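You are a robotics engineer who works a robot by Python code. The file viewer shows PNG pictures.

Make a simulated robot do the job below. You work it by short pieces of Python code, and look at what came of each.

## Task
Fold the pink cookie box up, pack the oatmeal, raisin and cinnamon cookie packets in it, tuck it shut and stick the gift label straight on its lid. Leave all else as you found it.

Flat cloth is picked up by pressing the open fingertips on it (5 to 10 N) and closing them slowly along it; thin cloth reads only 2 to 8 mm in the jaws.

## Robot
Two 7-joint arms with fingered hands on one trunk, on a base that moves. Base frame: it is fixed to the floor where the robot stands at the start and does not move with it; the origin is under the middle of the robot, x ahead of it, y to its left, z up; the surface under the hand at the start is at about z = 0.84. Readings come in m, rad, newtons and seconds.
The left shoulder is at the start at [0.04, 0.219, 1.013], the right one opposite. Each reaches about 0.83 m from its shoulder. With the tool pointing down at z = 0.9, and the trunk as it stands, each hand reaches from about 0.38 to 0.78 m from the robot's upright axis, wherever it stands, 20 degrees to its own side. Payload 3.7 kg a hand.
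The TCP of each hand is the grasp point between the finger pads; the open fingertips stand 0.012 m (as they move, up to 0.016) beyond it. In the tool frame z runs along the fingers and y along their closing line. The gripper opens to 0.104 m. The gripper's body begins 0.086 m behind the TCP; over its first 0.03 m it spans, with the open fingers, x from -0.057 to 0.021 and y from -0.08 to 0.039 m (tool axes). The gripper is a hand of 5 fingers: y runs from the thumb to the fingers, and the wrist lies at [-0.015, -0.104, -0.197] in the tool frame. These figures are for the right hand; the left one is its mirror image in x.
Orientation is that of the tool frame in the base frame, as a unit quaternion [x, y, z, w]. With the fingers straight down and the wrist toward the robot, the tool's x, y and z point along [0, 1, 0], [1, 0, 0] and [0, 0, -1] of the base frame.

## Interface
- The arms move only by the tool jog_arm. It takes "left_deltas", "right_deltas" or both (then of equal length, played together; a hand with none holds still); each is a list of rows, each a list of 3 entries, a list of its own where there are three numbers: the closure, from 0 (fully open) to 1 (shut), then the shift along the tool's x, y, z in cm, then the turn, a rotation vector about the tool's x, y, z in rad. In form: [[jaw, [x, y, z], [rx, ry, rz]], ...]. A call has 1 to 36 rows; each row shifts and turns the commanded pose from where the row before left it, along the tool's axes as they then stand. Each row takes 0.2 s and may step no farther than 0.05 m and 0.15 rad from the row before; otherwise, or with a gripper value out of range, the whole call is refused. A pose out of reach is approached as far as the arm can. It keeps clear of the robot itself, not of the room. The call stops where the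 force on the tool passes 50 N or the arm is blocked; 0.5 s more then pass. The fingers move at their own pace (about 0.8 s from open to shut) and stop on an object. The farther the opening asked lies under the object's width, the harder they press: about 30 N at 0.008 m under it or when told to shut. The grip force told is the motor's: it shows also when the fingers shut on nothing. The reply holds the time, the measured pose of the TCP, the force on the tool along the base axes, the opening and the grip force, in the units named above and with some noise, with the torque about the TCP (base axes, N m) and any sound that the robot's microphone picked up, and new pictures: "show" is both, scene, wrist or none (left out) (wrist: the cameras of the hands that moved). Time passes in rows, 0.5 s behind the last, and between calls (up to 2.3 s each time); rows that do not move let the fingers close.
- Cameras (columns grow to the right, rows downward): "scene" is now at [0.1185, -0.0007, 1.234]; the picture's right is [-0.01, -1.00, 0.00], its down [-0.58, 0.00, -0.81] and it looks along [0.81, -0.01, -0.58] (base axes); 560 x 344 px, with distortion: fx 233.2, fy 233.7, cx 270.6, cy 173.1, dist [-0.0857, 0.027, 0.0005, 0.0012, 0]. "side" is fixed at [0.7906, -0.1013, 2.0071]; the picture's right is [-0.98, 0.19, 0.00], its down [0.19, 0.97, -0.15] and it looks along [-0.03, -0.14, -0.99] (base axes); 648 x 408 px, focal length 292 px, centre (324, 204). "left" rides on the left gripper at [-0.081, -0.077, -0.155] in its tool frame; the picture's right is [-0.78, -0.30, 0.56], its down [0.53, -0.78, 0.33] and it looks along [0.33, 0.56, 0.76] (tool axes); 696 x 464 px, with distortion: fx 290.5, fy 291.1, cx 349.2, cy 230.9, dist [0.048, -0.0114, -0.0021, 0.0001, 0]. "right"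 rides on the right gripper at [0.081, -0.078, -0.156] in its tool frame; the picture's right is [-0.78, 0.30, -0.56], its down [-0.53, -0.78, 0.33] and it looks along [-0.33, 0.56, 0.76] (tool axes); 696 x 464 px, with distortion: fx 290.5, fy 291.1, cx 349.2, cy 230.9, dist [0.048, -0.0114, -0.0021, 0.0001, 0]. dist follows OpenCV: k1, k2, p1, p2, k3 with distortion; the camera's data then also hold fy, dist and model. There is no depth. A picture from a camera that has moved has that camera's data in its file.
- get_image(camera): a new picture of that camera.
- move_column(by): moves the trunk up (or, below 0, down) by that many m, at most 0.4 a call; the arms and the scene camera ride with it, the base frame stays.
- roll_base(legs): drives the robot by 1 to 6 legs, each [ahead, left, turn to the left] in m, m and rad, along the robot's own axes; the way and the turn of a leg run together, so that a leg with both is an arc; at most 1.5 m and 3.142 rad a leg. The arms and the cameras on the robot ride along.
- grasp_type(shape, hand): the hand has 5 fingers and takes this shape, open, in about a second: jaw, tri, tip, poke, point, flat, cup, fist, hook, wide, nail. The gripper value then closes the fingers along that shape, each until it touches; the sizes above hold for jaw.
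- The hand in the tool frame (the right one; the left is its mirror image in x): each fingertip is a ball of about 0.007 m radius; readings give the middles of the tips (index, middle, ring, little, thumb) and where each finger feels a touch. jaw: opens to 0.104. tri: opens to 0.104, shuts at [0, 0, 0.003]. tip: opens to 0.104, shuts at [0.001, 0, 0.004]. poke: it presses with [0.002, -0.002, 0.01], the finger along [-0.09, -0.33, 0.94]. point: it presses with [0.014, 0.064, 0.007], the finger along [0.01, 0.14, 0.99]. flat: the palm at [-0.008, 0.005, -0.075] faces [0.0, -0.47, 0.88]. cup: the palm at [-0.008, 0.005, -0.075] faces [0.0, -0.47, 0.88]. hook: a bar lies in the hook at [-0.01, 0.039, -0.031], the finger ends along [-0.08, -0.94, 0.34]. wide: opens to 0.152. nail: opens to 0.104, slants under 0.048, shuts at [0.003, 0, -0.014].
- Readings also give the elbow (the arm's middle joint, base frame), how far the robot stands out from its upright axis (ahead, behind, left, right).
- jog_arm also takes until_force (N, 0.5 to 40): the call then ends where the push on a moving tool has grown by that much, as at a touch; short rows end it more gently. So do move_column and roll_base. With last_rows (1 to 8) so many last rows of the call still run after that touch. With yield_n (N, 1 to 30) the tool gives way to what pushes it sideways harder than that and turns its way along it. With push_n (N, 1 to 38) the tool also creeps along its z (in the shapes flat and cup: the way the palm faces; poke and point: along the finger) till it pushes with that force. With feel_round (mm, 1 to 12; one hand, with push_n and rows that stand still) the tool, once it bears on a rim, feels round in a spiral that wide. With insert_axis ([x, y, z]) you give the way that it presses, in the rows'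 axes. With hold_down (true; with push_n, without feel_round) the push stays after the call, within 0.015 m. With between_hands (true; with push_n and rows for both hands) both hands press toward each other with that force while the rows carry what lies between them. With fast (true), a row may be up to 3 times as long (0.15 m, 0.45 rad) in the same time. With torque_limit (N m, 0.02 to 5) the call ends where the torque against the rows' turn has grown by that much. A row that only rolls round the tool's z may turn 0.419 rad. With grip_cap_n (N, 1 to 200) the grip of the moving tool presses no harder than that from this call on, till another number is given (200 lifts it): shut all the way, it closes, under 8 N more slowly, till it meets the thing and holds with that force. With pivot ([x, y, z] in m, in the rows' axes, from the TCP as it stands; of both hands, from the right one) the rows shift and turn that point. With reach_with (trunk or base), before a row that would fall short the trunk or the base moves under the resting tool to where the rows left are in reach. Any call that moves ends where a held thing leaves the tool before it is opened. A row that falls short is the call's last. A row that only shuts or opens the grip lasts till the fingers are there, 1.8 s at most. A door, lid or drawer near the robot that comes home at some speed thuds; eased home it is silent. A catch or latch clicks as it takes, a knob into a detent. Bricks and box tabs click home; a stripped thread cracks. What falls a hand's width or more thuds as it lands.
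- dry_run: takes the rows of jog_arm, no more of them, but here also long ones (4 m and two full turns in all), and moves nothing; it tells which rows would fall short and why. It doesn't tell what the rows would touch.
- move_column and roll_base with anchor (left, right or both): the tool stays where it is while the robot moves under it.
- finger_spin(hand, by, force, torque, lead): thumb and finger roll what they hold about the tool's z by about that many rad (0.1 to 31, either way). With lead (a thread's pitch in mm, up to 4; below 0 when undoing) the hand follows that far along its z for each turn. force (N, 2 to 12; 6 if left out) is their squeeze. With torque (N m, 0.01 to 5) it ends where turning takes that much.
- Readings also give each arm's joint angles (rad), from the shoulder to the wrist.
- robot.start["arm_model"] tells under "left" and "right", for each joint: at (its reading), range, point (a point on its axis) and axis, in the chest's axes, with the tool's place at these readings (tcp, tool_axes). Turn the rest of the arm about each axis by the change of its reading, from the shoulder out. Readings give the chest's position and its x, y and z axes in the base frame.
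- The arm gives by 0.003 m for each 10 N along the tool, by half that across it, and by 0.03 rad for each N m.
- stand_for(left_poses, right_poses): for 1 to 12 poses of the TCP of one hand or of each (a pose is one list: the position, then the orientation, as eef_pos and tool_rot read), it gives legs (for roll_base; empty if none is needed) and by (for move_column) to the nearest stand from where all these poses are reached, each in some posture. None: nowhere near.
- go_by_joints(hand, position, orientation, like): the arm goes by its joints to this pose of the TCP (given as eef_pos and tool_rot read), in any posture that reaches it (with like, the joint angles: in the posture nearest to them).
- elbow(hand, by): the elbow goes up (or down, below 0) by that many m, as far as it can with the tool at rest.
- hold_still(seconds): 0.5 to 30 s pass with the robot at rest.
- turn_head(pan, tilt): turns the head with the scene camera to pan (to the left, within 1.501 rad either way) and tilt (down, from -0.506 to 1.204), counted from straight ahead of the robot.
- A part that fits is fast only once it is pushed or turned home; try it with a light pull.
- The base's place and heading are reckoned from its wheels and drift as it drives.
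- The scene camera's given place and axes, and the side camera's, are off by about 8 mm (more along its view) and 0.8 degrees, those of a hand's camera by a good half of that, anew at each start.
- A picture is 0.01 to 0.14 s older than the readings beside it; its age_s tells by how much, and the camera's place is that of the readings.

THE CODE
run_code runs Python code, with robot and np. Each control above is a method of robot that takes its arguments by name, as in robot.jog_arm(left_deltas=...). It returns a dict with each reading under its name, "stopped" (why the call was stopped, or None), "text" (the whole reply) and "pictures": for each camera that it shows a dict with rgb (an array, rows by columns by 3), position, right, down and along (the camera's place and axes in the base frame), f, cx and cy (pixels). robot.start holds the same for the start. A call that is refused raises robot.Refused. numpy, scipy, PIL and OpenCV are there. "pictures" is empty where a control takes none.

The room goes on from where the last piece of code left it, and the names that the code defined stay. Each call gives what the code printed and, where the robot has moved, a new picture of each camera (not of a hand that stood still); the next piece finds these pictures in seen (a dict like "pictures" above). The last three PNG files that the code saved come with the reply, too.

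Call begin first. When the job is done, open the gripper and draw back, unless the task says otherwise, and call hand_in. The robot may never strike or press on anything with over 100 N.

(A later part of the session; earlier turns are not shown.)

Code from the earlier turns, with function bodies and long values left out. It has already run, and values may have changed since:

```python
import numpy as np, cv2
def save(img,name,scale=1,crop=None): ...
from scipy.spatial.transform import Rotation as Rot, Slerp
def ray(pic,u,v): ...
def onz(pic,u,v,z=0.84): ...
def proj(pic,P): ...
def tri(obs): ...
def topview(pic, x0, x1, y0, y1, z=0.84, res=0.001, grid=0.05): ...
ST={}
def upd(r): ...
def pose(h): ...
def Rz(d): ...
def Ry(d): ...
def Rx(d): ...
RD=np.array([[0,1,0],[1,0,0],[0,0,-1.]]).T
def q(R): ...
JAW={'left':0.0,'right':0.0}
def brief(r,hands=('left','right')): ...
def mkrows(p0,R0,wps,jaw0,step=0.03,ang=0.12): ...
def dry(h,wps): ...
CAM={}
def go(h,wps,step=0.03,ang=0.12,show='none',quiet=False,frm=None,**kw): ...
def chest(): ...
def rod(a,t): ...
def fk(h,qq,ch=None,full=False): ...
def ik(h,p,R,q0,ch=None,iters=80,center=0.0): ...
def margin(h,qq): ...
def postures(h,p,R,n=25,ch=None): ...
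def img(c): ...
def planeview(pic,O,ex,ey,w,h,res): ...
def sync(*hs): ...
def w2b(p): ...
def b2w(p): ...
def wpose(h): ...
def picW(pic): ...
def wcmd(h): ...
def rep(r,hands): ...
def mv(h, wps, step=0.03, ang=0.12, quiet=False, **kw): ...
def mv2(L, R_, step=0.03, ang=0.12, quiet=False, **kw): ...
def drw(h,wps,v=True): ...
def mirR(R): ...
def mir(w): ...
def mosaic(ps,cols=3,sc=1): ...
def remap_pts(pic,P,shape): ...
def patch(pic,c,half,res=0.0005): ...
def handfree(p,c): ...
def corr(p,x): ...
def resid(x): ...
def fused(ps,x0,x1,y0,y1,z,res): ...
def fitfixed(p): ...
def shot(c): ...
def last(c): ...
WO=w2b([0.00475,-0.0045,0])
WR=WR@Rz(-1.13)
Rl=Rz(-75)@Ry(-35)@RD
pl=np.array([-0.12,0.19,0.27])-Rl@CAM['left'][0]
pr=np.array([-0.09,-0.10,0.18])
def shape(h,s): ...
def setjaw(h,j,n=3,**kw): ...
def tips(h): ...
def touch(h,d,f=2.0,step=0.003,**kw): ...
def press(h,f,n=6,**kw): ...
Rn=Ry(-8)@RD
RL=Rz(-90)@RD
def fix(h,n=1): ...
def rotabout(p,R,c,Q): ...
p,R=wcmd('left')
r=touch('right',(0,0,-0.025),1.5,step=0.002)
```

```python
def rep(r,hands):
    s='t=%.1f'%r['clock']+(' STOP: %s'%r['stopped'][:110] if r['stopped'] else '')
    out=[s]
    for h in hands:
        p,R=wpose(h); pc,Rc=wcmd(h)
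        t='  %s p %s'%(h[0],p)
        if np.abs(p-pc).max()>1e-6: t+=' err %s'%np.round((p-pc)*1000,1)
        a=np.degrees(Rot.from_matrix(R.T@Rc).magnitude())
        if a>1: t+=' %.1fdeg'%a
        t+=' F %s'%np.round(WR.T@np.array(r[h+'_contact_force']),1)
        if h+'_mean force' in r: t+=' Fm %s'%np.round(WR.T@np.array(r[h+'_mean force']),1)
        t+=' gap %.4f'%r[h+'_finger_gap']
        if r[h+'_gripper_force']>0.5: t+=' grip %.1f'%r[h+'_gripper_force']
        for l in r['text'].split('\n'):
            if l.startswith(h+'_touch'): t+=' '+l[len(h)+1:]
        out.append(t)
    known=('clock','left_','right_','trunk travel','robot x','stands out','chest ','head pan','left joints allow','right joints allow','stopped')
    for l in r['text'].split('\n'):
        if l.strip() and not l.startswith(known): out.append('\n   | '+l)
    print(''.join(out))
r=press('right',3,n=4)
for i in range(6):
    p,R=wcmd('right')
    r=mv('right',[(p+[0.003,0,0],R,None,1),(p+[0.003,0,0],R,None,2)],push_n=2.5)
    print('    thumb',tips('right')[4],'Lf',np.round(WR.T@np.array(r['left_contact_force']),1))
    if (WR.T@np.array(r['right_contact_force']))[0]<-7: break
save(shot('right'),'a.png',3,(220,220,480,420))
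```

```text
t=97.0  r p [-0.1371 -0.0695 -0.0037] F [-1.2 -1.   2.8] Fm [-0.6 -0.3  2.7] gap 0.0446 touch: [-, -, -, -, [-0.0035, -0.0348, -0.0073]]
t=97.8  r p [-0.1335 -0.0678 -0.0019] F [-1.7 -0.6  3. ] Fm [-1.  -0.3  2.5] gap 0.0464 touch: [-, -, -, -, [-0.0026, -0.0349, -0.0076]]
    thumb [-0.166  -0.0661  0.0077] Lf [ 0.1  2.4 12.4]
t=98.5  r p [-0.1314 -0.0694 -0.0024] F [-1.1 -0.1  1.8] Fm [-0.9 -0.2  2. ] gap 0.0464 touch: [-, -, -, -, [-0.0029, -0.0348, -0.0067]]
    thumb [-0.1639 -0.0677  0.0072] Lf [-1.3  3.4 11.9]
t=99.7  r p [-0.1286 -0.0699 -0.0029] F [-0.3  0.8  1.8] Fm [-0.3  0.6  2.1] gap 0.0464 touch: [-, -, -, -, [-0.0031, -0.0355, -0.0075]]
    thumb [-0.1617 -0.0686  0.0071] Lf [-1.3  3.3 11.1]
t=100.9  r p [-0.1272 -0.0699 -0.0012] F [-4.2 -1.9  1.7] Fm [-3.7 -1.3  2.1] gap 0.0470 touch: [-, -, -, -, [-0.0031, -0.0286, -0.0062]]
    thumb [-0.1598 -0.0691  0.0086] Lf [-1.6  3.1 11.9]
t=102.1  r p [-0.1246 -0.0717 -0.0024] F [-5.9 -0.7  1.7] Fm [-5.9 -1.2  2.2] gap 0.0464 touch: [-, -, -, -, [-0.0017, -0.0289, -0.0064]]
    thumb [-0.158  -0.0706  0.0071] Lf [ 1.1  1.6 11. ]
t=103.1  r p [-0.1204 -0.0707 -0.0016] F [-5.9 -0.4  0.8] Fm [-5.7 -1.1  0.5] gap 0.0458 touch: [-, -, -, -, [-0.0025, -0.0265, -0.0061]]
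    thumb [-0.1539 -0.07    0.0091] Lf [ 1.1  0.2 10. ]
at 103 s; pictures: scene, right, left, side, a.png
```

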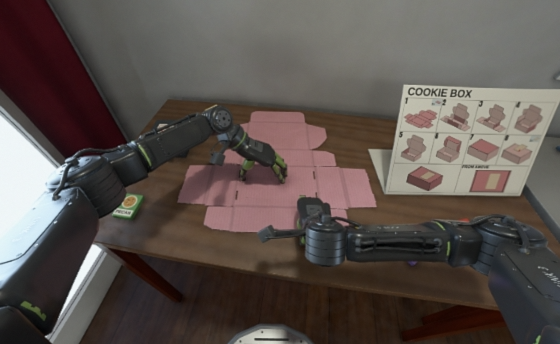

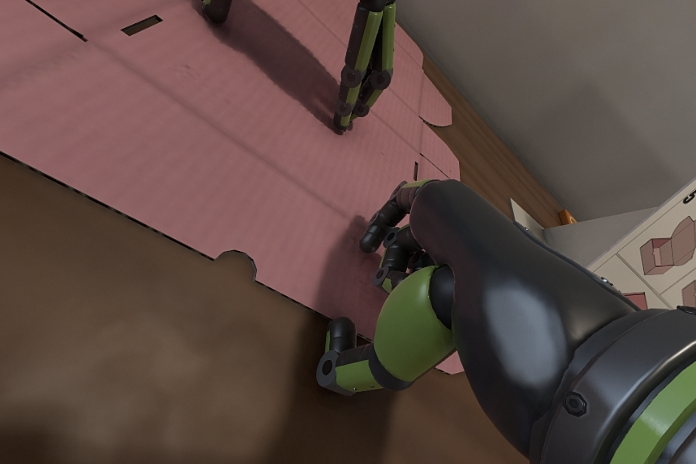

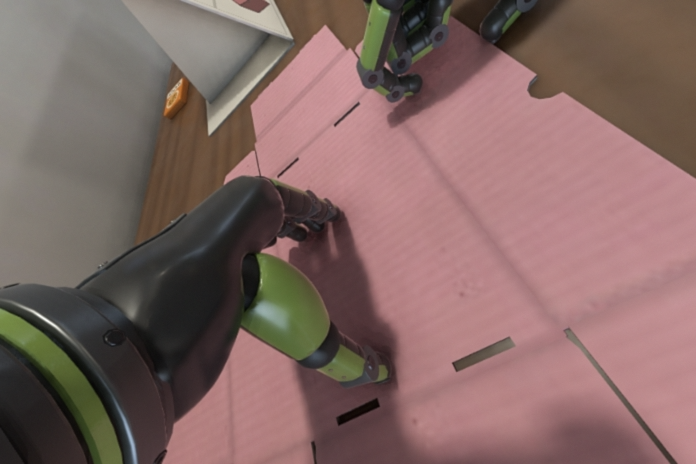

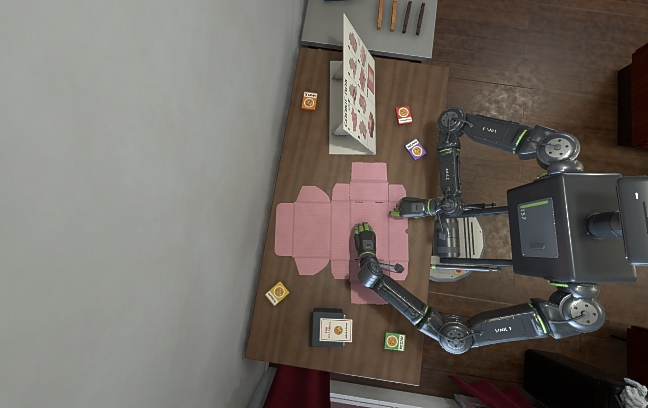

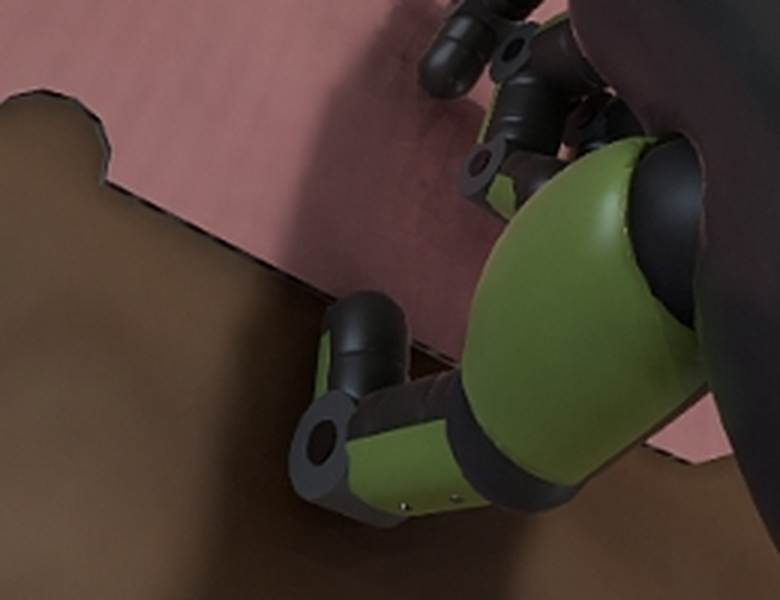

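```python
p,R=wcmd('right'); mv('right',[(p+[-0.006,0,0.002],R),(p+[-0.01,0,0.03],R)],quiet=True)
for tilt in (-3,3,10,20):
    R=Ry(tilt)@RD
    mv('right',[((-0.07,-0.10,0.025),R)],quiet=True)
    r=touch('right',(0,0,-0.035),1.5,step=0.003,quiet=True)
    r=press('right',3,n=2)
    print(tilt,'tips tool',ST['right_fingertips'][0],ST['right_fingertips'][4],'z',tips('right')[[0,4],2])
    p,R=wcmd('right'); mv('right',[(p+[0,0,0.02],R)],quiet=True)
mv('right',[((-0.045,-0.075,0.04),RD)],quiet=True)
p=shot('left'); uv=proj(p,tips('right')[[0,4]]).mean(0).astype(int); print(uv)
save(p,'a.png',6,(max(0,uv[0]-90),max(0,uv[1]-60),uv[0]+90,uv[1]+50))
```

```text
t=111.7 STOP: stopped in row 11 (right hand): the force on the tool changed by as much as was asked; the commanded pose now   r p [-0.069  -0.0959 -0.0013] F [ 0.3  0.6 -0.1] gap 0.0462 touch: [-, -, -, -, [-0.0031, -0.0266, -0.0066]]
t=112.4  r p [-0.0694 -0.096  -0.0015] F [ 0.5 -0.4  4.2] Fm [1.  0.3 1.7] gap 0.0462 touch: [-, -, -, -, [-0.0013, -0.0258, -0.0055]]
-3 tips tool [0.0012, 0.0305, -0.0145] [0.0008, -0.0318, -0.015] z [0.0149 0.0115]
t=116.9 STOP: stopped in row 11 (right hand): the force on the tool changed by as much as was asked; the commanded pose now   r p [-0.0698 -0.1009 -0.002 ] F [0.3 0.2 0.3] gap 0.0473
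t=117.9  r p [-0.0701 -0.1025 -0.0026] F [0.1 0.3 3.3] Fm [ 0.2 -0.2  2.2] gap 0.0469 touch: [[0.0051, 0.0268, -0.0072], -, -, -, -]
3 tips tool [0.0005, 0.0295, -0.0137] [0.0014, -0.031, -0.0145] z [0.0096 0.0135]
t=122.8 STOP: stopped in row 9 (right hand): the force on the tool changed by as much as was asked; the commanded pose now l  r p [-0.0692 -0.0986  0.0014] F [0.  0.3 0. ] gap 0.0473
t=123.6  r p [-0.0683 -0.0995  0.0012] F [ 0.7 -0.5  2.1] Fm [ 0.6 -0.4  1.1] gap 0.0472 touch: [[0.0049, 0.0278, -0.0061], -, -, -, -]
10 tips tool [0.001, 0.0311, -0.0139] [0.0014, -0.031, -0.0145] z [0.0096 0.0208]
t=128.1 STOP: stopped in row 7 (right hand): the force on the tool changed by as much as was asked; the commanded pose now l  r p [-0.0707 -0.0993  0.0086] F [-0.   0.2  0.5] gap 0.0465 touch: [[0.0043, 0.0359, -0.0074], -, -, -, -]
t=129.1  r p [-0.0712 -0.0994  0.007 ] F [0.4 0.1 2. ] Fm [ 0.4 -0.1  1.4] gap 0.0471 touch: [[0.0036, 0.0359, -0.0086], -, -, -, -]
20 tips tool [0.0013, 0.0301, -0.0135] [0.0014, -0.031, -0.0145] z [0.0094 0.0312]
[338  85]
at 131 s; pictures: scene, right, side, a.png
```

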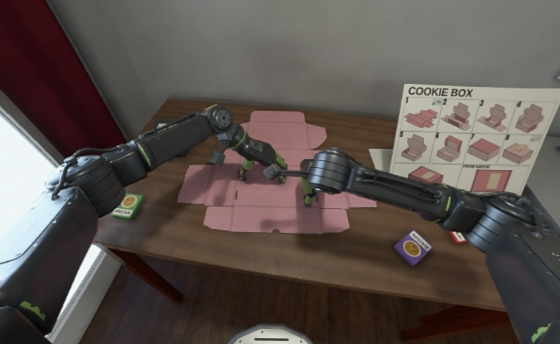

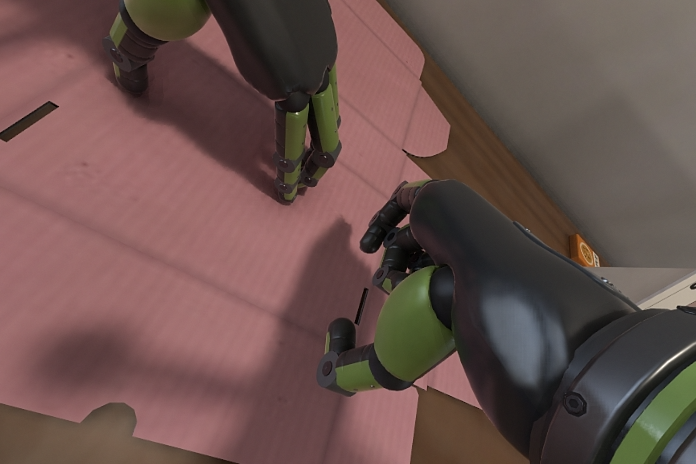

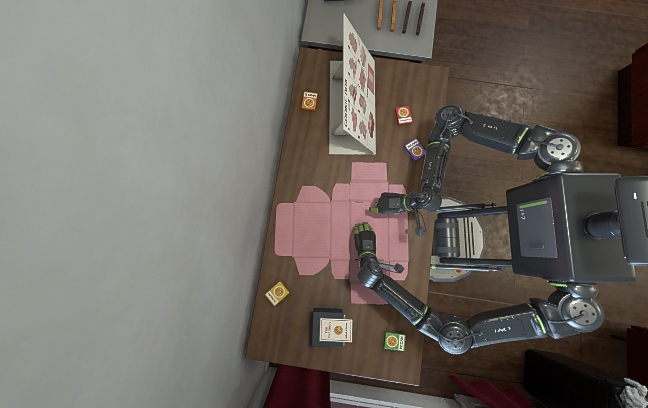

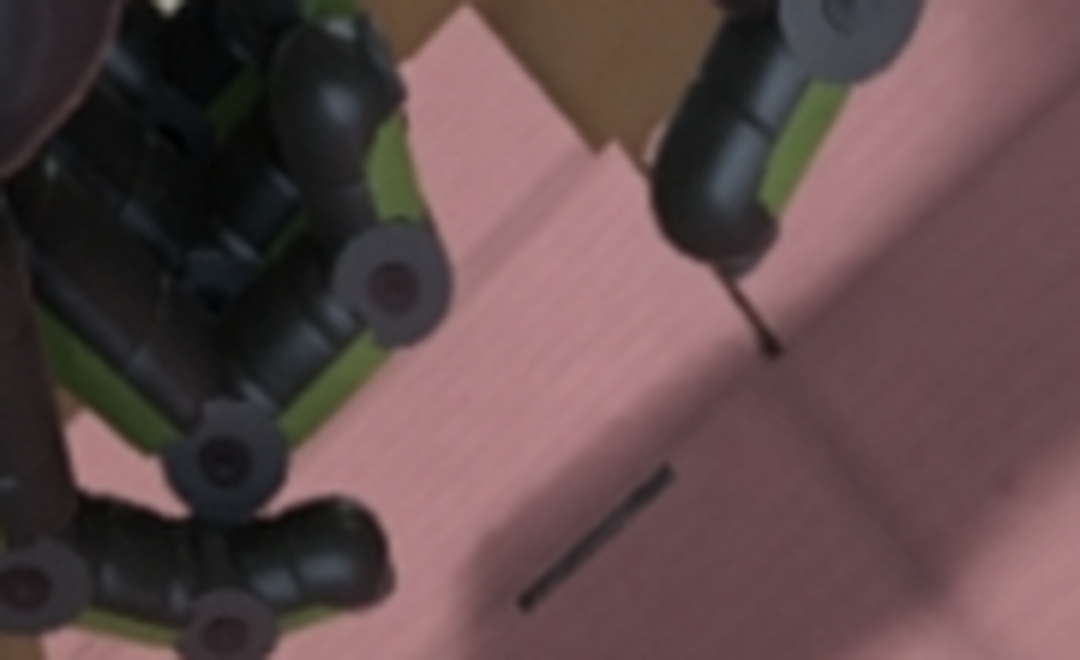

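```python
A0=dict(front=0,back=0,lid=0,tuck=0,eFL=0,eFR=0,eBL=0,eBR=0,dL=0,dR=0,sL=0,sR=0,iL=0,iR=0)
BP=np.zeros(3) # x,y,yaw(deg) of the box in the work frame
def Thinge(c,ax,deg):
    T=np.eye(4); R=rod(np.array(ax,float),np.radians(deg)); c=np.array(c,float); T[:3,:3]=R; T[:3,3]=c-R@c; return T
def boxT(bp=None):
    bp=BP if bp is None else bp
    T=np.eye(4); T[:3,:3]=Rz(bp[2]); T[:3,3]=[bp[0],bp[1],0.002]; return T
def panels(A,bp=None):
    a=dict(A0); a.update(A); T0=boxT(bp); out={}
    def add(n,T,pts): out[n]=(T@np.array([[x,y,0,1] for x,y in pts]).T).T[:,:3]
    def rect(x0,x1,y0,y1): return [(x0,y0),(x1,y0),(x1,y1),(x0,y1)]
    add('base',T0,rect(-.0765,.0765,-.118,.118))
    Tf=T0@Thinge((-.0765,0,0),(0,1,0),a['front']); add('front',Tf,rect(-.0765,-.1527,-.1175,.1175))
    Tb=T0@Thinge((.0765,0,0),(0,-1,0),a['back']); add('back',Tb,rect(.0765,.154,-.1175,.1175))
    Tl=Tb@Thinge((.154,0,0),(0,-1,0),a['lid']); add('lid',Tl,rect(.154,.3025,-.11,.11))
    Tt=Tl@Thinge((.3025,0,0),(0,-1,0),a['tuck']); add('tuck',Tt,[(.3025,-.105),(.355,-.105),(.368,-.099),(.3735,-.085),(.3735,.085),(.368,.099),(.355,.105),(.3025,.105)])
    for s,n in((1,'L'),(-1,'R')):
        for sx,T,nn in((-1,Tf,'eF'),(1,Tb,'eB')):
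            add(nn+n,T@Thinge((0,s*.117,0),(s,0,0),a[nn+n]),[(sx*.078,s*.117),(sx*.078,s*.189),(sx*.135,s*.189),(sx*.147,s*.165),(sx*.151,s*.117)])
        add('d'+n,Tl@Thinge((0,s*.11,0),(s,0,0),a['d'+n]),[(.156,s*.11),(.163,s*.133),(.185,s*.155),(.221,s*.177),(.275,s*.177),(.296,s*.11)])
        Ts=T0@Thinge((0,s*.118,0),(s,0,0),a['s'+n]); add('s'+n,Ts,rect(-.078,.078,s*.118,s*.197))
        Ti=Ts@Thinge((0,s*.197,0),(s,0,0),a['i'+n]/2)@Thinge((0,s*.204,0),(s,0,0),a['i'+n]/2)
        add('i'+n,Ti,[(-.074,s*.204),(.074,s*.204),(.071,s*.279),(-.071,s*.279)])
        for k,xx in enumerate((-.0405,.0405)): add('slot'+n+str(k),T0,rect(xx-.016,xx+.016,s*.1115,s*.116))
    return out
def overlay(p,A,bp=None,sc=2,only=None,crop=None):
    im=cv2.resize(p['rgb'],None,fx=sc,fy=sc,interpolation=cv2.INTER_CUBIC)
    for n,P in panels(A,bp).items():
        if only and not n.startswith(only): continue
        Q=np.concatenate([np.linspace(P[i],P[(i+1)%len(P)],8) for i in range(len(P))])
        d=Q-p['position']; c=(d@p['along'])/np.linalg.norm(d,axis=1)
        uv=(proj(p,Q)+0.5)*sc-0.5
        for i in range(len(Q)-1):
            if c[i]>0.5 and c[i+1]>0.5: cv2.line(im,tuple(np.round(uv[i]*16).astype(int)),tuple(np.round(uv[i+1]*16).astype(int)),(0,255,255),1,cv2.LINE_AA,4)
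    if crop: im=im[int(crop[1]*sc):int(crop[3]*sc),int(crop[0]*sc):int(crop[2]*sc)]
    return im
def pinkmask(p):
    f=cv2.GaussianBlur(p['rgb'],(0,0),0.6).astype(float)+1; r_,g_,b_=f[...,0],f[...,1],f[...,2]
    return (b_/g_>0.93)&(r_/g_>1.17)&(r_/g_<1.9)&(r_>45)&(b_/g_<1.3)
def browmask(p):
    f=cv2.GaussianBlur(p['rgb'],(0,0),0.6).astype(float)+1; r_,g_,b_=f[...,0],f[...,1],f[...,2]
    return (b_/g_<0.9)&(r_/g_>1.1)&(r_>35)
def render(p,A,bp,sc=2):
    H,W=p['rgb'].shape[:2]; m=np.zeros((H*sc,W*sc),np.uint8)
    for n,P in panels(A,bp).items():
        if n.startswith('slot'): continue
        Q=np.concatenate([np.linspace(P[i],P[(i+1)%len(P)],6) for i in range(len(P))])
        d=Q-p['position']; c=(d@p['along'])/np.linalg.norm(d,axis=1)
        if c.min()<0.45: 
            pl=dict(p); pl['dist']=np.zeros(5); z=d@p['along']
            if z.min()<0.02: continue
            uv=np.where((c>0.45)[:,None],proj(p,Q),proj(pl,Q))
        else: uv=proj(p,Q)
        cv2.fillPoly(m,[np.round(((uv+0.5)*sc-0.5)*16).astype(np.int32)],255,cv2.LINE_8,4)
    return cv2.resize(m,(W,H),interpolation=cv2.INTER_AREA)/255.
from scipy.optimize import minimize
def fitbox(ps,A,keys=(),pose_=True,bp=None,roi=True):
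    bp=BP.copy() if bp is None else np.array(bp,float)
    ms=[(pinkmask(p),browmask(p)) for p in ps]
    def un(x):
        a=dict(A); b=bp.copy(); i=0
        if pose_: b=b+x[:3]*[0.003,0.003,1]; i=3
        for k in keys: a[k]=A.get(k,0)+x[i]*4; i+=1
        return a,b
    def cost(x):
        a,b=un(x); c=0
        for p,(mp,mb) in zip(ps,ms):
            m=render(p,a,b); w=0.25 if p['cam'] in('left','right') else 1
            c+=w*(((1-m)*mp).sum()+(m*mb).sum())
        return c
    n=3*pose_+len(keys)
    s=minimize(cost,np.zeros(n),method='Nelder-Mead',options=dict(initial_simplex=np.r_[np.zeros((1,n)),np.eye(n)*1.5],xatol=0.05,fatol=0.5,maxfev=120*n))
    a,b=un(s.x); print('fit',b,{k:round(a[k],1) for k in keys}); return a,b
ps=[last('side'),last('scene'),last('right')]
ANG=dict(A0)
ANG,BP=fitbox(ps,ANG)
save(mosaic([overlay(ps[0],ANG,sc=3,crop=(260,140,440,320)),overlay(ps[2],ANG,sc=1.2)],2),'a.png')
```

```text
fit [ 0.0037 -0.0007  1.5415] {}
at 131 s; pictures: a.png
```

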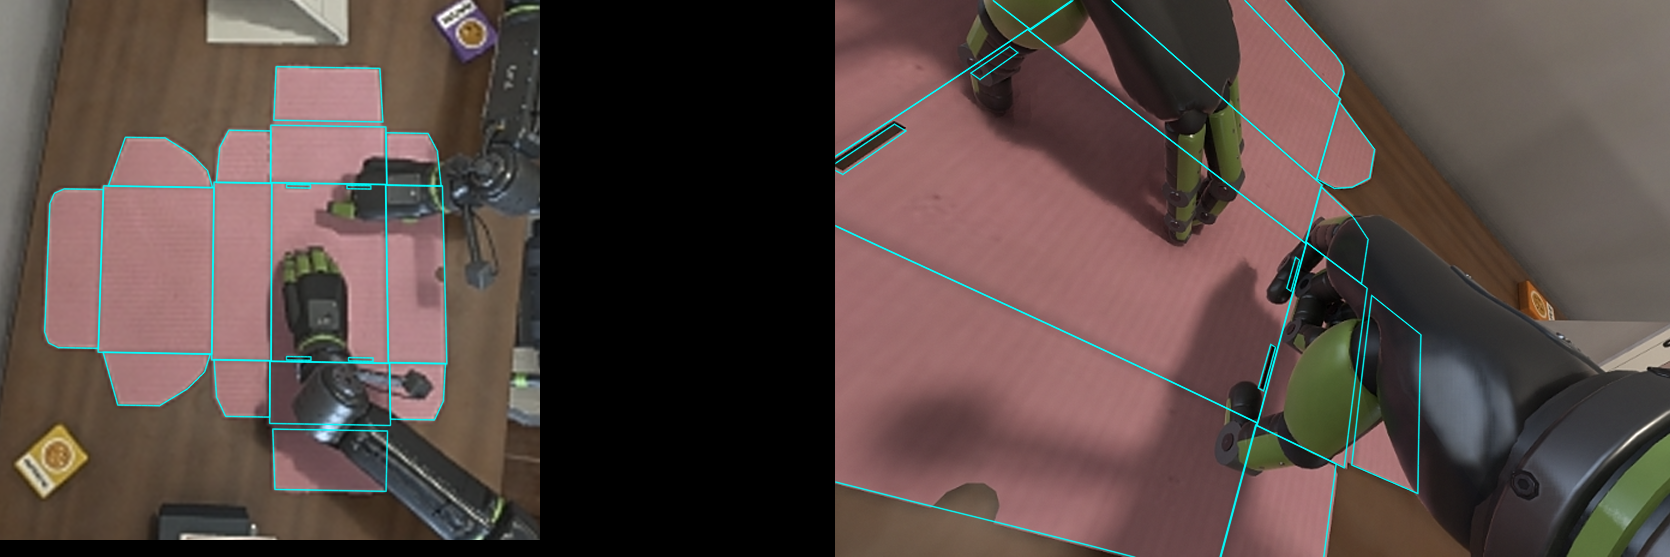

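```python
def B(p): return Rz(BP[2])@np.array(p,float)+[BP[0],BP[1],0]
def BR(R): return Rz(BP[2])@R
def toB(p): return (np.array(p,float)-[BP[0],BP[1],0])@Rz(BP[2])
def Fw(h,mean=True):
    return WR.T@np.array(ST[h+'_contact_force'])
sync('left'); r=press('left',22,hold_down=True)
Rn=BR(Ry(-3)@RD); TH=np.array([0.001,-0.0313,-0.0145])
mv('right',[(B((-0.169,-0.04,0.035))-Rn@TH,Rn)],quiet=True)
mv('right',[(B((-0.169,-0.04,0.016))-Rn@TH,Rn)],quiet=True); fix('right')
r=touch('right',(0,0,-0.014),2,step=0.002,quiet=True)
r=press('right',3,n=3); print(toB(tips('right')[[0,4]]))
for i in range(7):
    p,R=wcmd('right'); d=BR(np.eye(3))@[0.003,0,0]
    r=mv('right',[(p+d,R,None,1),(p+d,R,None,2)],push_n=3)
    print('    thumb',toB(tips('right')[4]))
    if Fw('right')[0]<-8: break
save(shot('right'),'a.png',3,(220,220,480,420))
```

```text
t=134.6  l p [0.0175 0.0415 0.0123] F [-0.1 -0.7 22.4] Fm [ 0.   0.9 20.2] gap 0.0934 touch: [-, [0.0078, 0.0603, 0.0108], -, -, [-0.0046, -0.0622, 0.0078]]
t=139.5 STOP: stopped in row 6 (right hand): the force on the tool changed by as much as was asked; the commanded pose now l  r p [-0.1307 -0.0441 -0.0044] F [ 0.7 -0.3  1.4] gap 0.0468 touch: [[0.0059, 0.0271, -0.0063], -, -, -, -]
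t=140.4  r p [-0.1289 -0.0455 -0.0063] F [-0.1 -0.   3.1] Fm [-0.3  0.   1.4] gap 0.0467 touch: [[0.0045, 0.0269, -0.0058], -, -, -, -]
[[-0.1041 -0.0398  0.0088]
 [-0.1655 -0.04    0.0066]]
t=141.7  r p [-0.1285 -0.0453 -0.0047] F [-1.5  0.6  3.8] Fm [-1.1  0.3  3.1] gap 0.0464 touch: [[0.004, 0.027, -0.0059], -, -, -, -]
    thumb [-0.1651 -0.0399  0.0083]
t=142.7  r p [-0.1241 -0.0445 -0.0035] F [-0.7 -0.7  2.8] Fm [-1.1 -0.4  2.7] gap 0.0464 touch: [[0.0036, 0.0282, -0.0064], -, -, -, -]
    thumb [-0.1606 -0.0392  0.0095]
t=143.9  r p [-0.1214 -0.045  -0.0041] F [-0.9 -0.1  2.8] Fm [-1.   0.1  2.8] gap 0.0464 touch: [[0.0046, 0.027, -0.0061], -, -, -, [-0.0018, -0.0255, -0.0058]]
    thumb [-0.158  -0.0398  0.0088]
t=144.8  r p [-0.1207 -0.0443 -0.0044] F [-3.7 -0.4  3.3] Fm [-3.9 -0.5  3.4] gap 0.0483 touch: [[0.0037, 0.0276, -0.0055], -, -, -, [-0.0008, -0.0271, -0.0075]]
    thumb [-0.1581 -0.0397  0.0081]
t=146.1  r p [-0.1203 -0.0446 -0.0046] F [-9.7 -1.2  2.7] Fm [-8.7 -1.5  3.4] gap 0.0484 touch: [[0.0043, 0.0285, -0.0064], -, -, -, [-0.0017, -0.0265, -0.0073]]
    thumb [-0.1577 -0.0399  0.008 ]
at 146 s; pictures: scene, right, side, a.png
```

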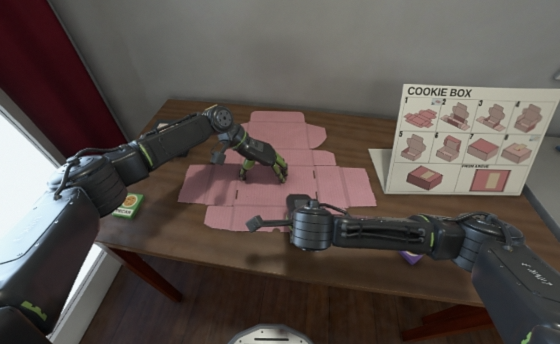

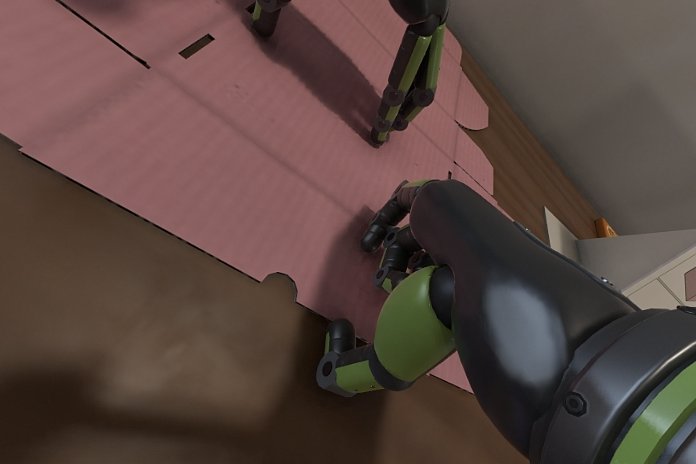

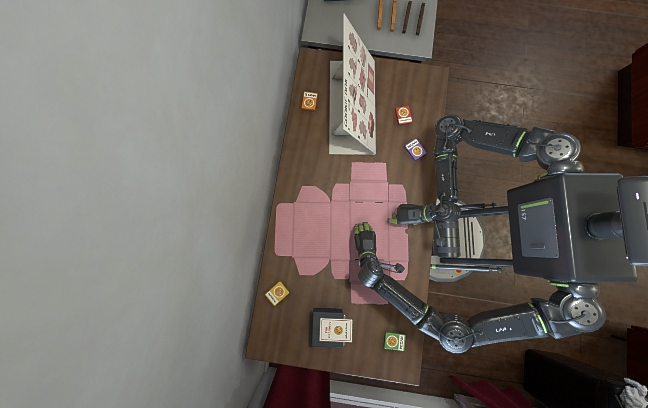

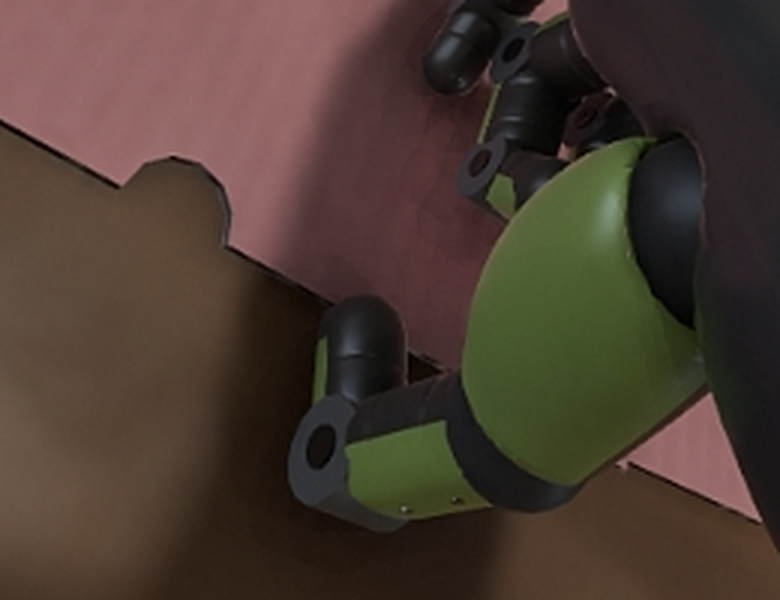

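```python
p0,R0=wcmd('right'); rr=0.076
for th in (4,8,14,20):
    t=np.radians(th)
    r=mv('right',[(p0+BR(np.eye(3))@[rr*(1-np.cos(t)),0,rr*np.sin(t)],R0,None,3)])
save(shot('right'),'a.png',3,(220,220,480,420))
```

```text
t=149.5  r p [-0.1193 -0.0456 -0.0008] err [ 0.9 -1.  -1.5] F [-7.4 -1.1 -0.2] gap 0.0459 touch: [-, -, -, -, [-0.003, -0.0257, -0.0067]]
t=150.7  r p [-0.1175 -0.045   0.0031] err [ 2.  -0.4 -2.9] F [-4.4 -2.4 -0.7] gap 0.0466 touch: [-, -, -, -, [-0.0014, -0.0259, -0.0063]]
t=151.9  r p [-0.115  -0.0474  0.0129] err [ 3.  -2.9 -0.9] F [-0.2  0.8  0. ] gap 0.0466
t=153.2  r p [-0.1113 -0.0455  0.0211] err [ 4.4 -1.  -0.3] F [ 0.5 -0.2  0.3] gap 0.0471
at 154 s; pictures: scene, right, side, a.png
```

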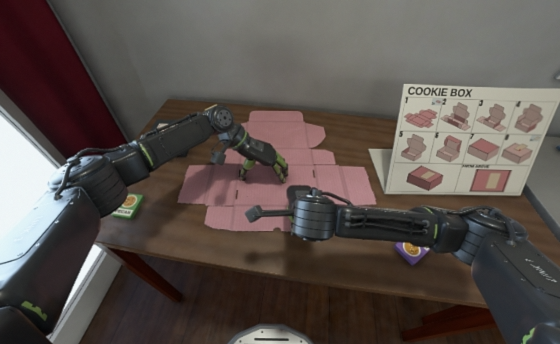

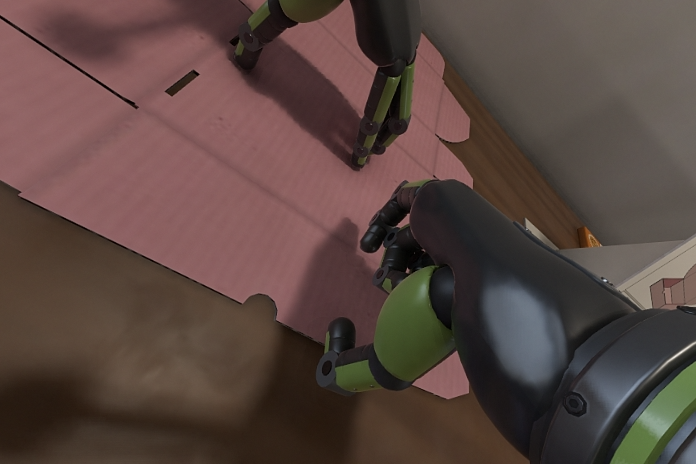

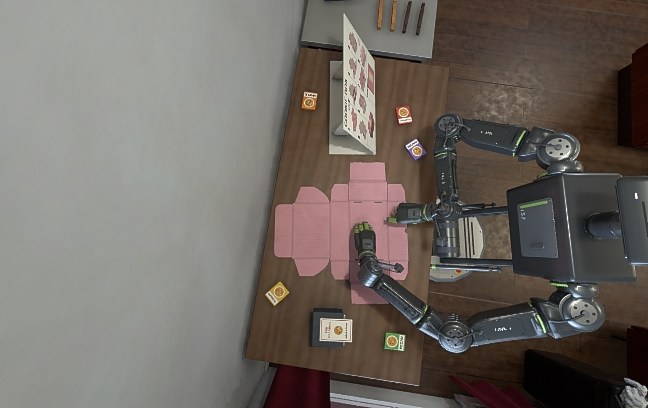

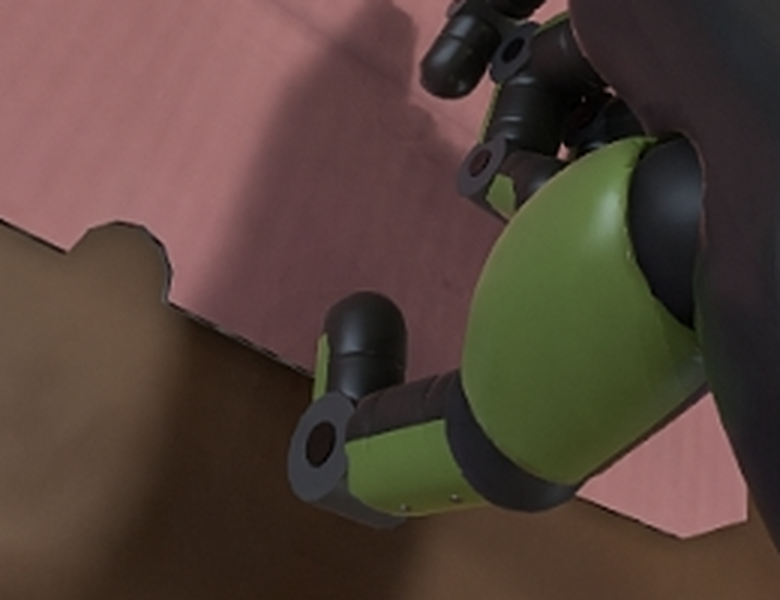

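```python
ANG,BP=fitbox([last('side'),last('scene'),last('right')],ANG,keys=('front',))
r=upd(robot.hold_still(seconds=0.5)); rep(r,('left',)); print(toB(tips('left')))
Rn=BR(Ry(-5.5)@RD)
sync('right')
mv('right',[(B((-0.167,-0.04,0.035))-Rn@TH,Rn)],quiet=True)
mv('right',[(B((-0.167,-0.04,0.016))-Rn@TH,Rn)],quiet=True); fix('right')
r=touch('right',(0,0,-0.014),2,step=0.002,quiet=True)
r=press('right',4,n=3); print(toB(tips('right')[[0,4]]))
for i in range(7):
    p,R=wcmd('right'); d=BR(np.eye(3))@[0.003,0,0]
    r=mv('right',[(p+d,R,None,1),(p+d,R,None,2)],push_n=4)
    print('    thumb',toB(tips('right')[4]))
    if Fw('right')[0]<-7: break
```

```text
fit [0.007  0.0003 2.3734] {'front': np.float64(-0.1)}
t=156.0  l p [0.0174 0.0399 0.0126] err [-0.2 -1.6  0.3] F [-0.5 -1.5 21.1] Fm [ 0.1 -0.3 22.2] gap 0.0940 touch: [-, [0.0075, 0.0625, 0.0108], -, -, [-0.0049, -0.0642, 0.0074]]
[[ 0.0042 -0.0177  0.0107]
 [ 0.0213 -0.0206  0.0101]
 [ 0.0376 -0.0226  0.015 ]
 [ 0.0519 -0.0195  0.0337]
 [ 0.0134  0.0969  0.0098]]
t=160.3 STOP: stopped in row 7 (right hand): the force on the tool changed by as much as was asked; the commanded pose now l  r p [-0.1262 -0.0486 -0.0024] F [-0.6 -0.8  0.7] gap 0.0471
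t=161.3  r p [-0.1266 -0.0479 -0.0035] F [-0.5 -0.7  6.1] Fm [-0.5 -0.7  3.5] gap 0.0469 touch: [-, -, -, -, [-0.003, -0.0329, -0.007]]
[[-0.1063 -0.0417  0.0135]
 [-0.167  -0.042   0.0085]]
t=162.2  r p [-0.1244 -0.0477 -0.0043] F [-0.5 -0.5  3.1] Fm [-1.1 -0.2  3.1] gap 0.0471 touch: [-, -, -, -, [-0.0015, -0.0307, -0.0067]]
    thumb [-0.1647 -0.0419  0.0077]
t=163.4  r p [-0.1212 -0.0462 -0.0034] F [-1.6 -0.1  3.8] Fm [-1.3 -0.1  3.5] gap 0.0471 touch: [-, -, -, -, [-0.0017, -0.0316, -0.0068]]
    thumb [-0.1615 -0.0405  0.0085]
t=164.3  r p [-0.1178 -0.0468 -0.004 ] F [-1.7 -0.7  2.9] Fm [-1.3 -0.3  3.9] gap 0.0472 touch: [-, -, -, -, [-0.0024, -0.0298, -0.0073]]
    thumb [-0.158  -0.0412  0.008 ]
t=165.3  r p [-0.116  -0.0456 -0.0028] F [-5.2  0.   4.9] Fm [-5.   0.   4.7] gap 0.0481 touch: [-, -, -, -, [-0.0018, -0.0268, -0.0072]]
    thumb [-0.1586 -0.0407  0.008 ]
t=166.3  r p [-0.1155 -0.0458 -0.0024] F [-9.4 -0.4  4.2] Fm [-9.5 -0.8  3.8] gap 0.0482 touch: [-, -, -, -, [-0.0017, -0.0281, -0.0066]]
    thumb [-0.1582 -0.0411  0.0084]
at 166 s; pictures: scene, right, side
```

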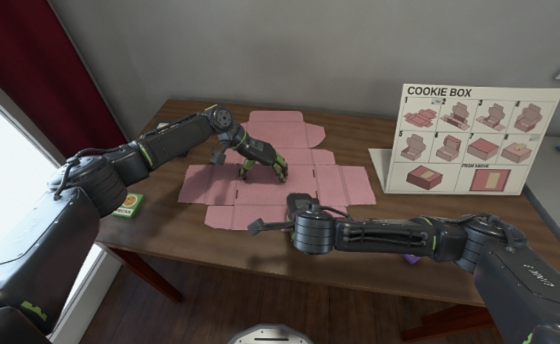

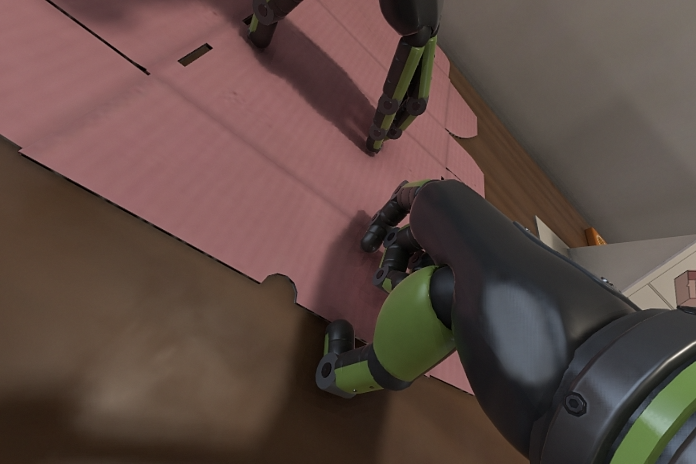

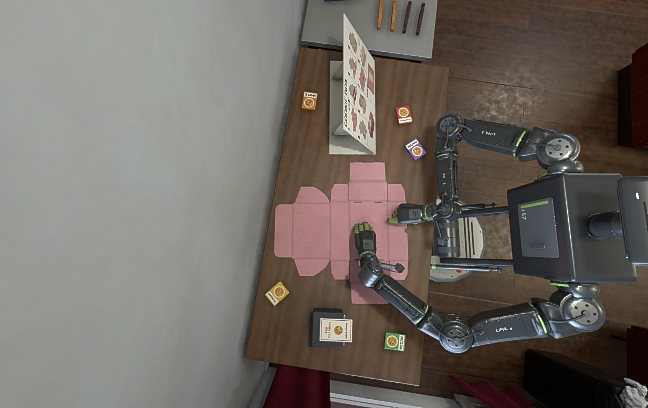

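```python
p0,R0=wcmd('right'); rr=0.076
wps=[(p0+BR(np.eye(3))@[rr*(1-np.cos(t)),0,rr*np.sin(t)],R0,None,1) for t in np.radians([2,5,9,13,17,21,25,29,33,37,41,45])]
ax=R0.T@BR(np.eye(3))@np.array([np.cos(0.35),0,-np.sin(0.35)])
try:
    r=mv('right',wps,push_n=8,insert_axis=[float(a) for a in ax])
except robot.Refused as e: print('refused',e)
print(toB(tips('right')[[0,4]]))
ANG,BP=fitbox([shot('side'),shot('scene'),shot('left')],ANG,keys=('front',))
```

```text
t=171.3  r p [-0.0815 -0.0441  0.0471] F [ 0.4  0.3 -0.2] gap 0.0454
[[-0.0611 -0.0397  0.0642]
 [-0.1225 -0.0397  0.0588]]
fit [0.0109 0.0001 3.2117] {'front': np.float64(1.4)}
at 172 s; pictures: scene, right, side
```

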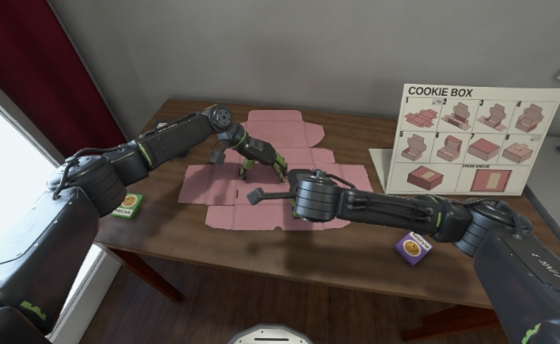

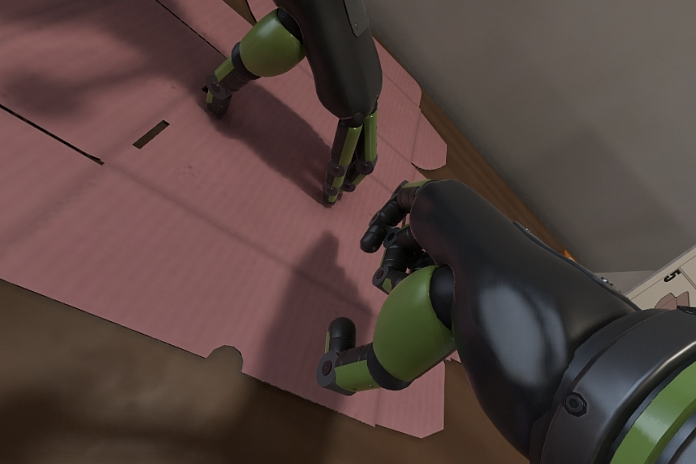

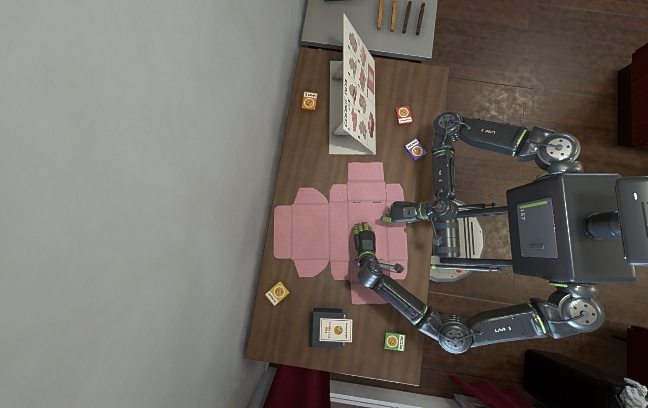

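```python
sync('right'); mv('right',[((-0.10,-0.22,0.15),Rz(15)@RD)],quiet=True)
sd=shot('side')
save(topview(sd,-0.45,0.5,-0.8,0.65,z=0.0,res=0.001),'a.png')
```

```text
at 176 s; pictures: scene, right, side, a.png
```

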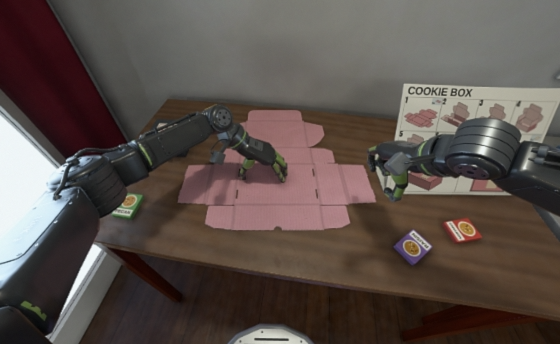

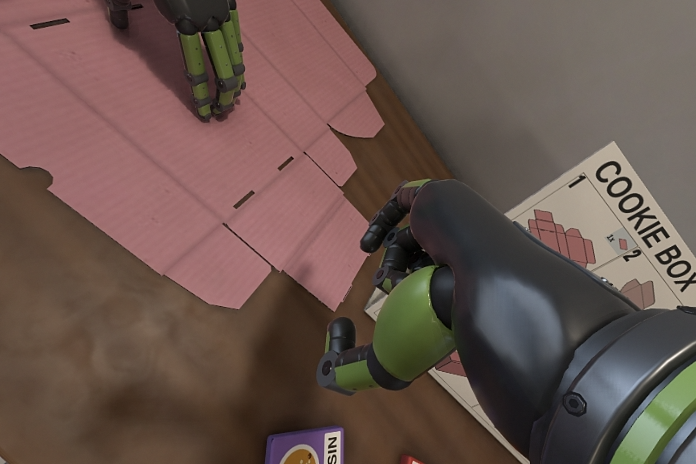

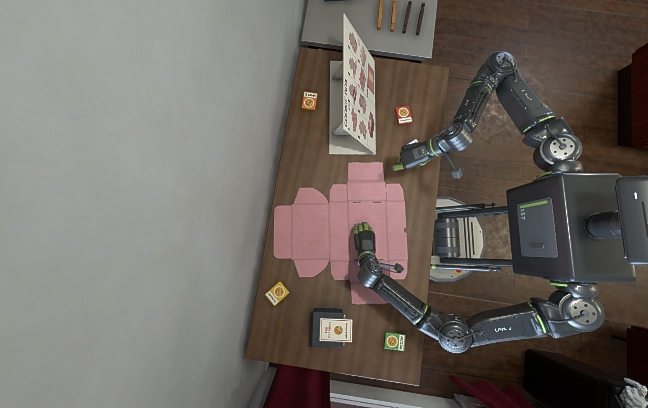

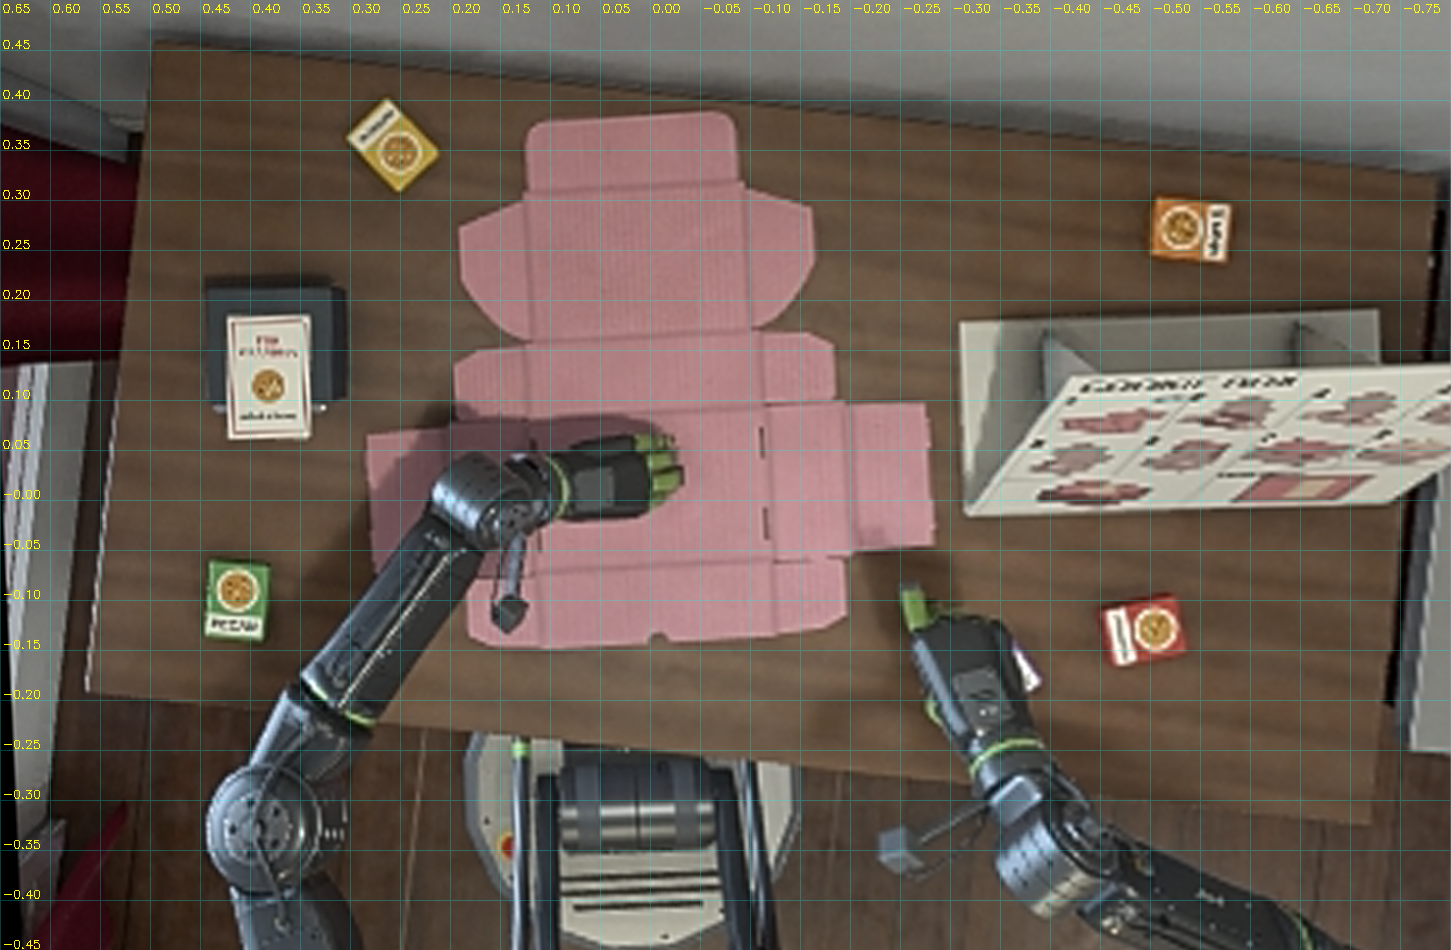

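```python
def drag(h,target,f=10,step=0.012):
    global BP
    sync(h); p,R=wcmd(h); Q=Rz(target[2]-BP[2])
    p1=np.array([target[0],target[1],0])+Q@(p-[BP[0],BP[1],0])
    r=mv(h,[(p1,Q@R)],step=step,ang=0.03,push_n=f); BP=np.array(target,float); return r
sync('left'); press('left',10,n=4)
drag('left',(-0.10,0.025,-5.9))
p,R=wcmd('left'); mv('left',[(p+[0,0,0.02],R),(p+[0.03,0.08,0.14],Rz(40)@R)],quiet=True)
ANG,BP=fitbox([shot('side'),shot('scene'),shot('right')],ANG,keys=('front',))
def basepose():
    x,y,a=ST['robot x, y, heading']; p=b2w([x,y,0.84]); return np.array([p[0],p[1],np.degrees(a)-np.degrees(np.arctan2(WR[1,0],WR[0,0]))])
print(basepose())
```

```text
t=179.5  l p [0.0179 0.0415 0.013 ] F [3.  0.8 8.6] Fm [ 3.   1.8 12.2] gap 0.0928 touch: [-, [0.0077, 0.0628, 0.0115], -, -, [-0.0056, -0.0609, 0.0078]]
t=181.9  l p [-0.0856  0.0638  0.0128] F [ 3.9 -1.8 12. ] gap 0.0918 touch: [-, [0.0078, 0.0596, 0.0118], -, -, [-0.004, -0.0576, 0.0087]]
fit [-0.0171  0.0119  4.7305] {'front': np.float64(0.6)}
[-0.5329 -0.0096  2.1584]
at 185 s; pictures: scene, left, side
```

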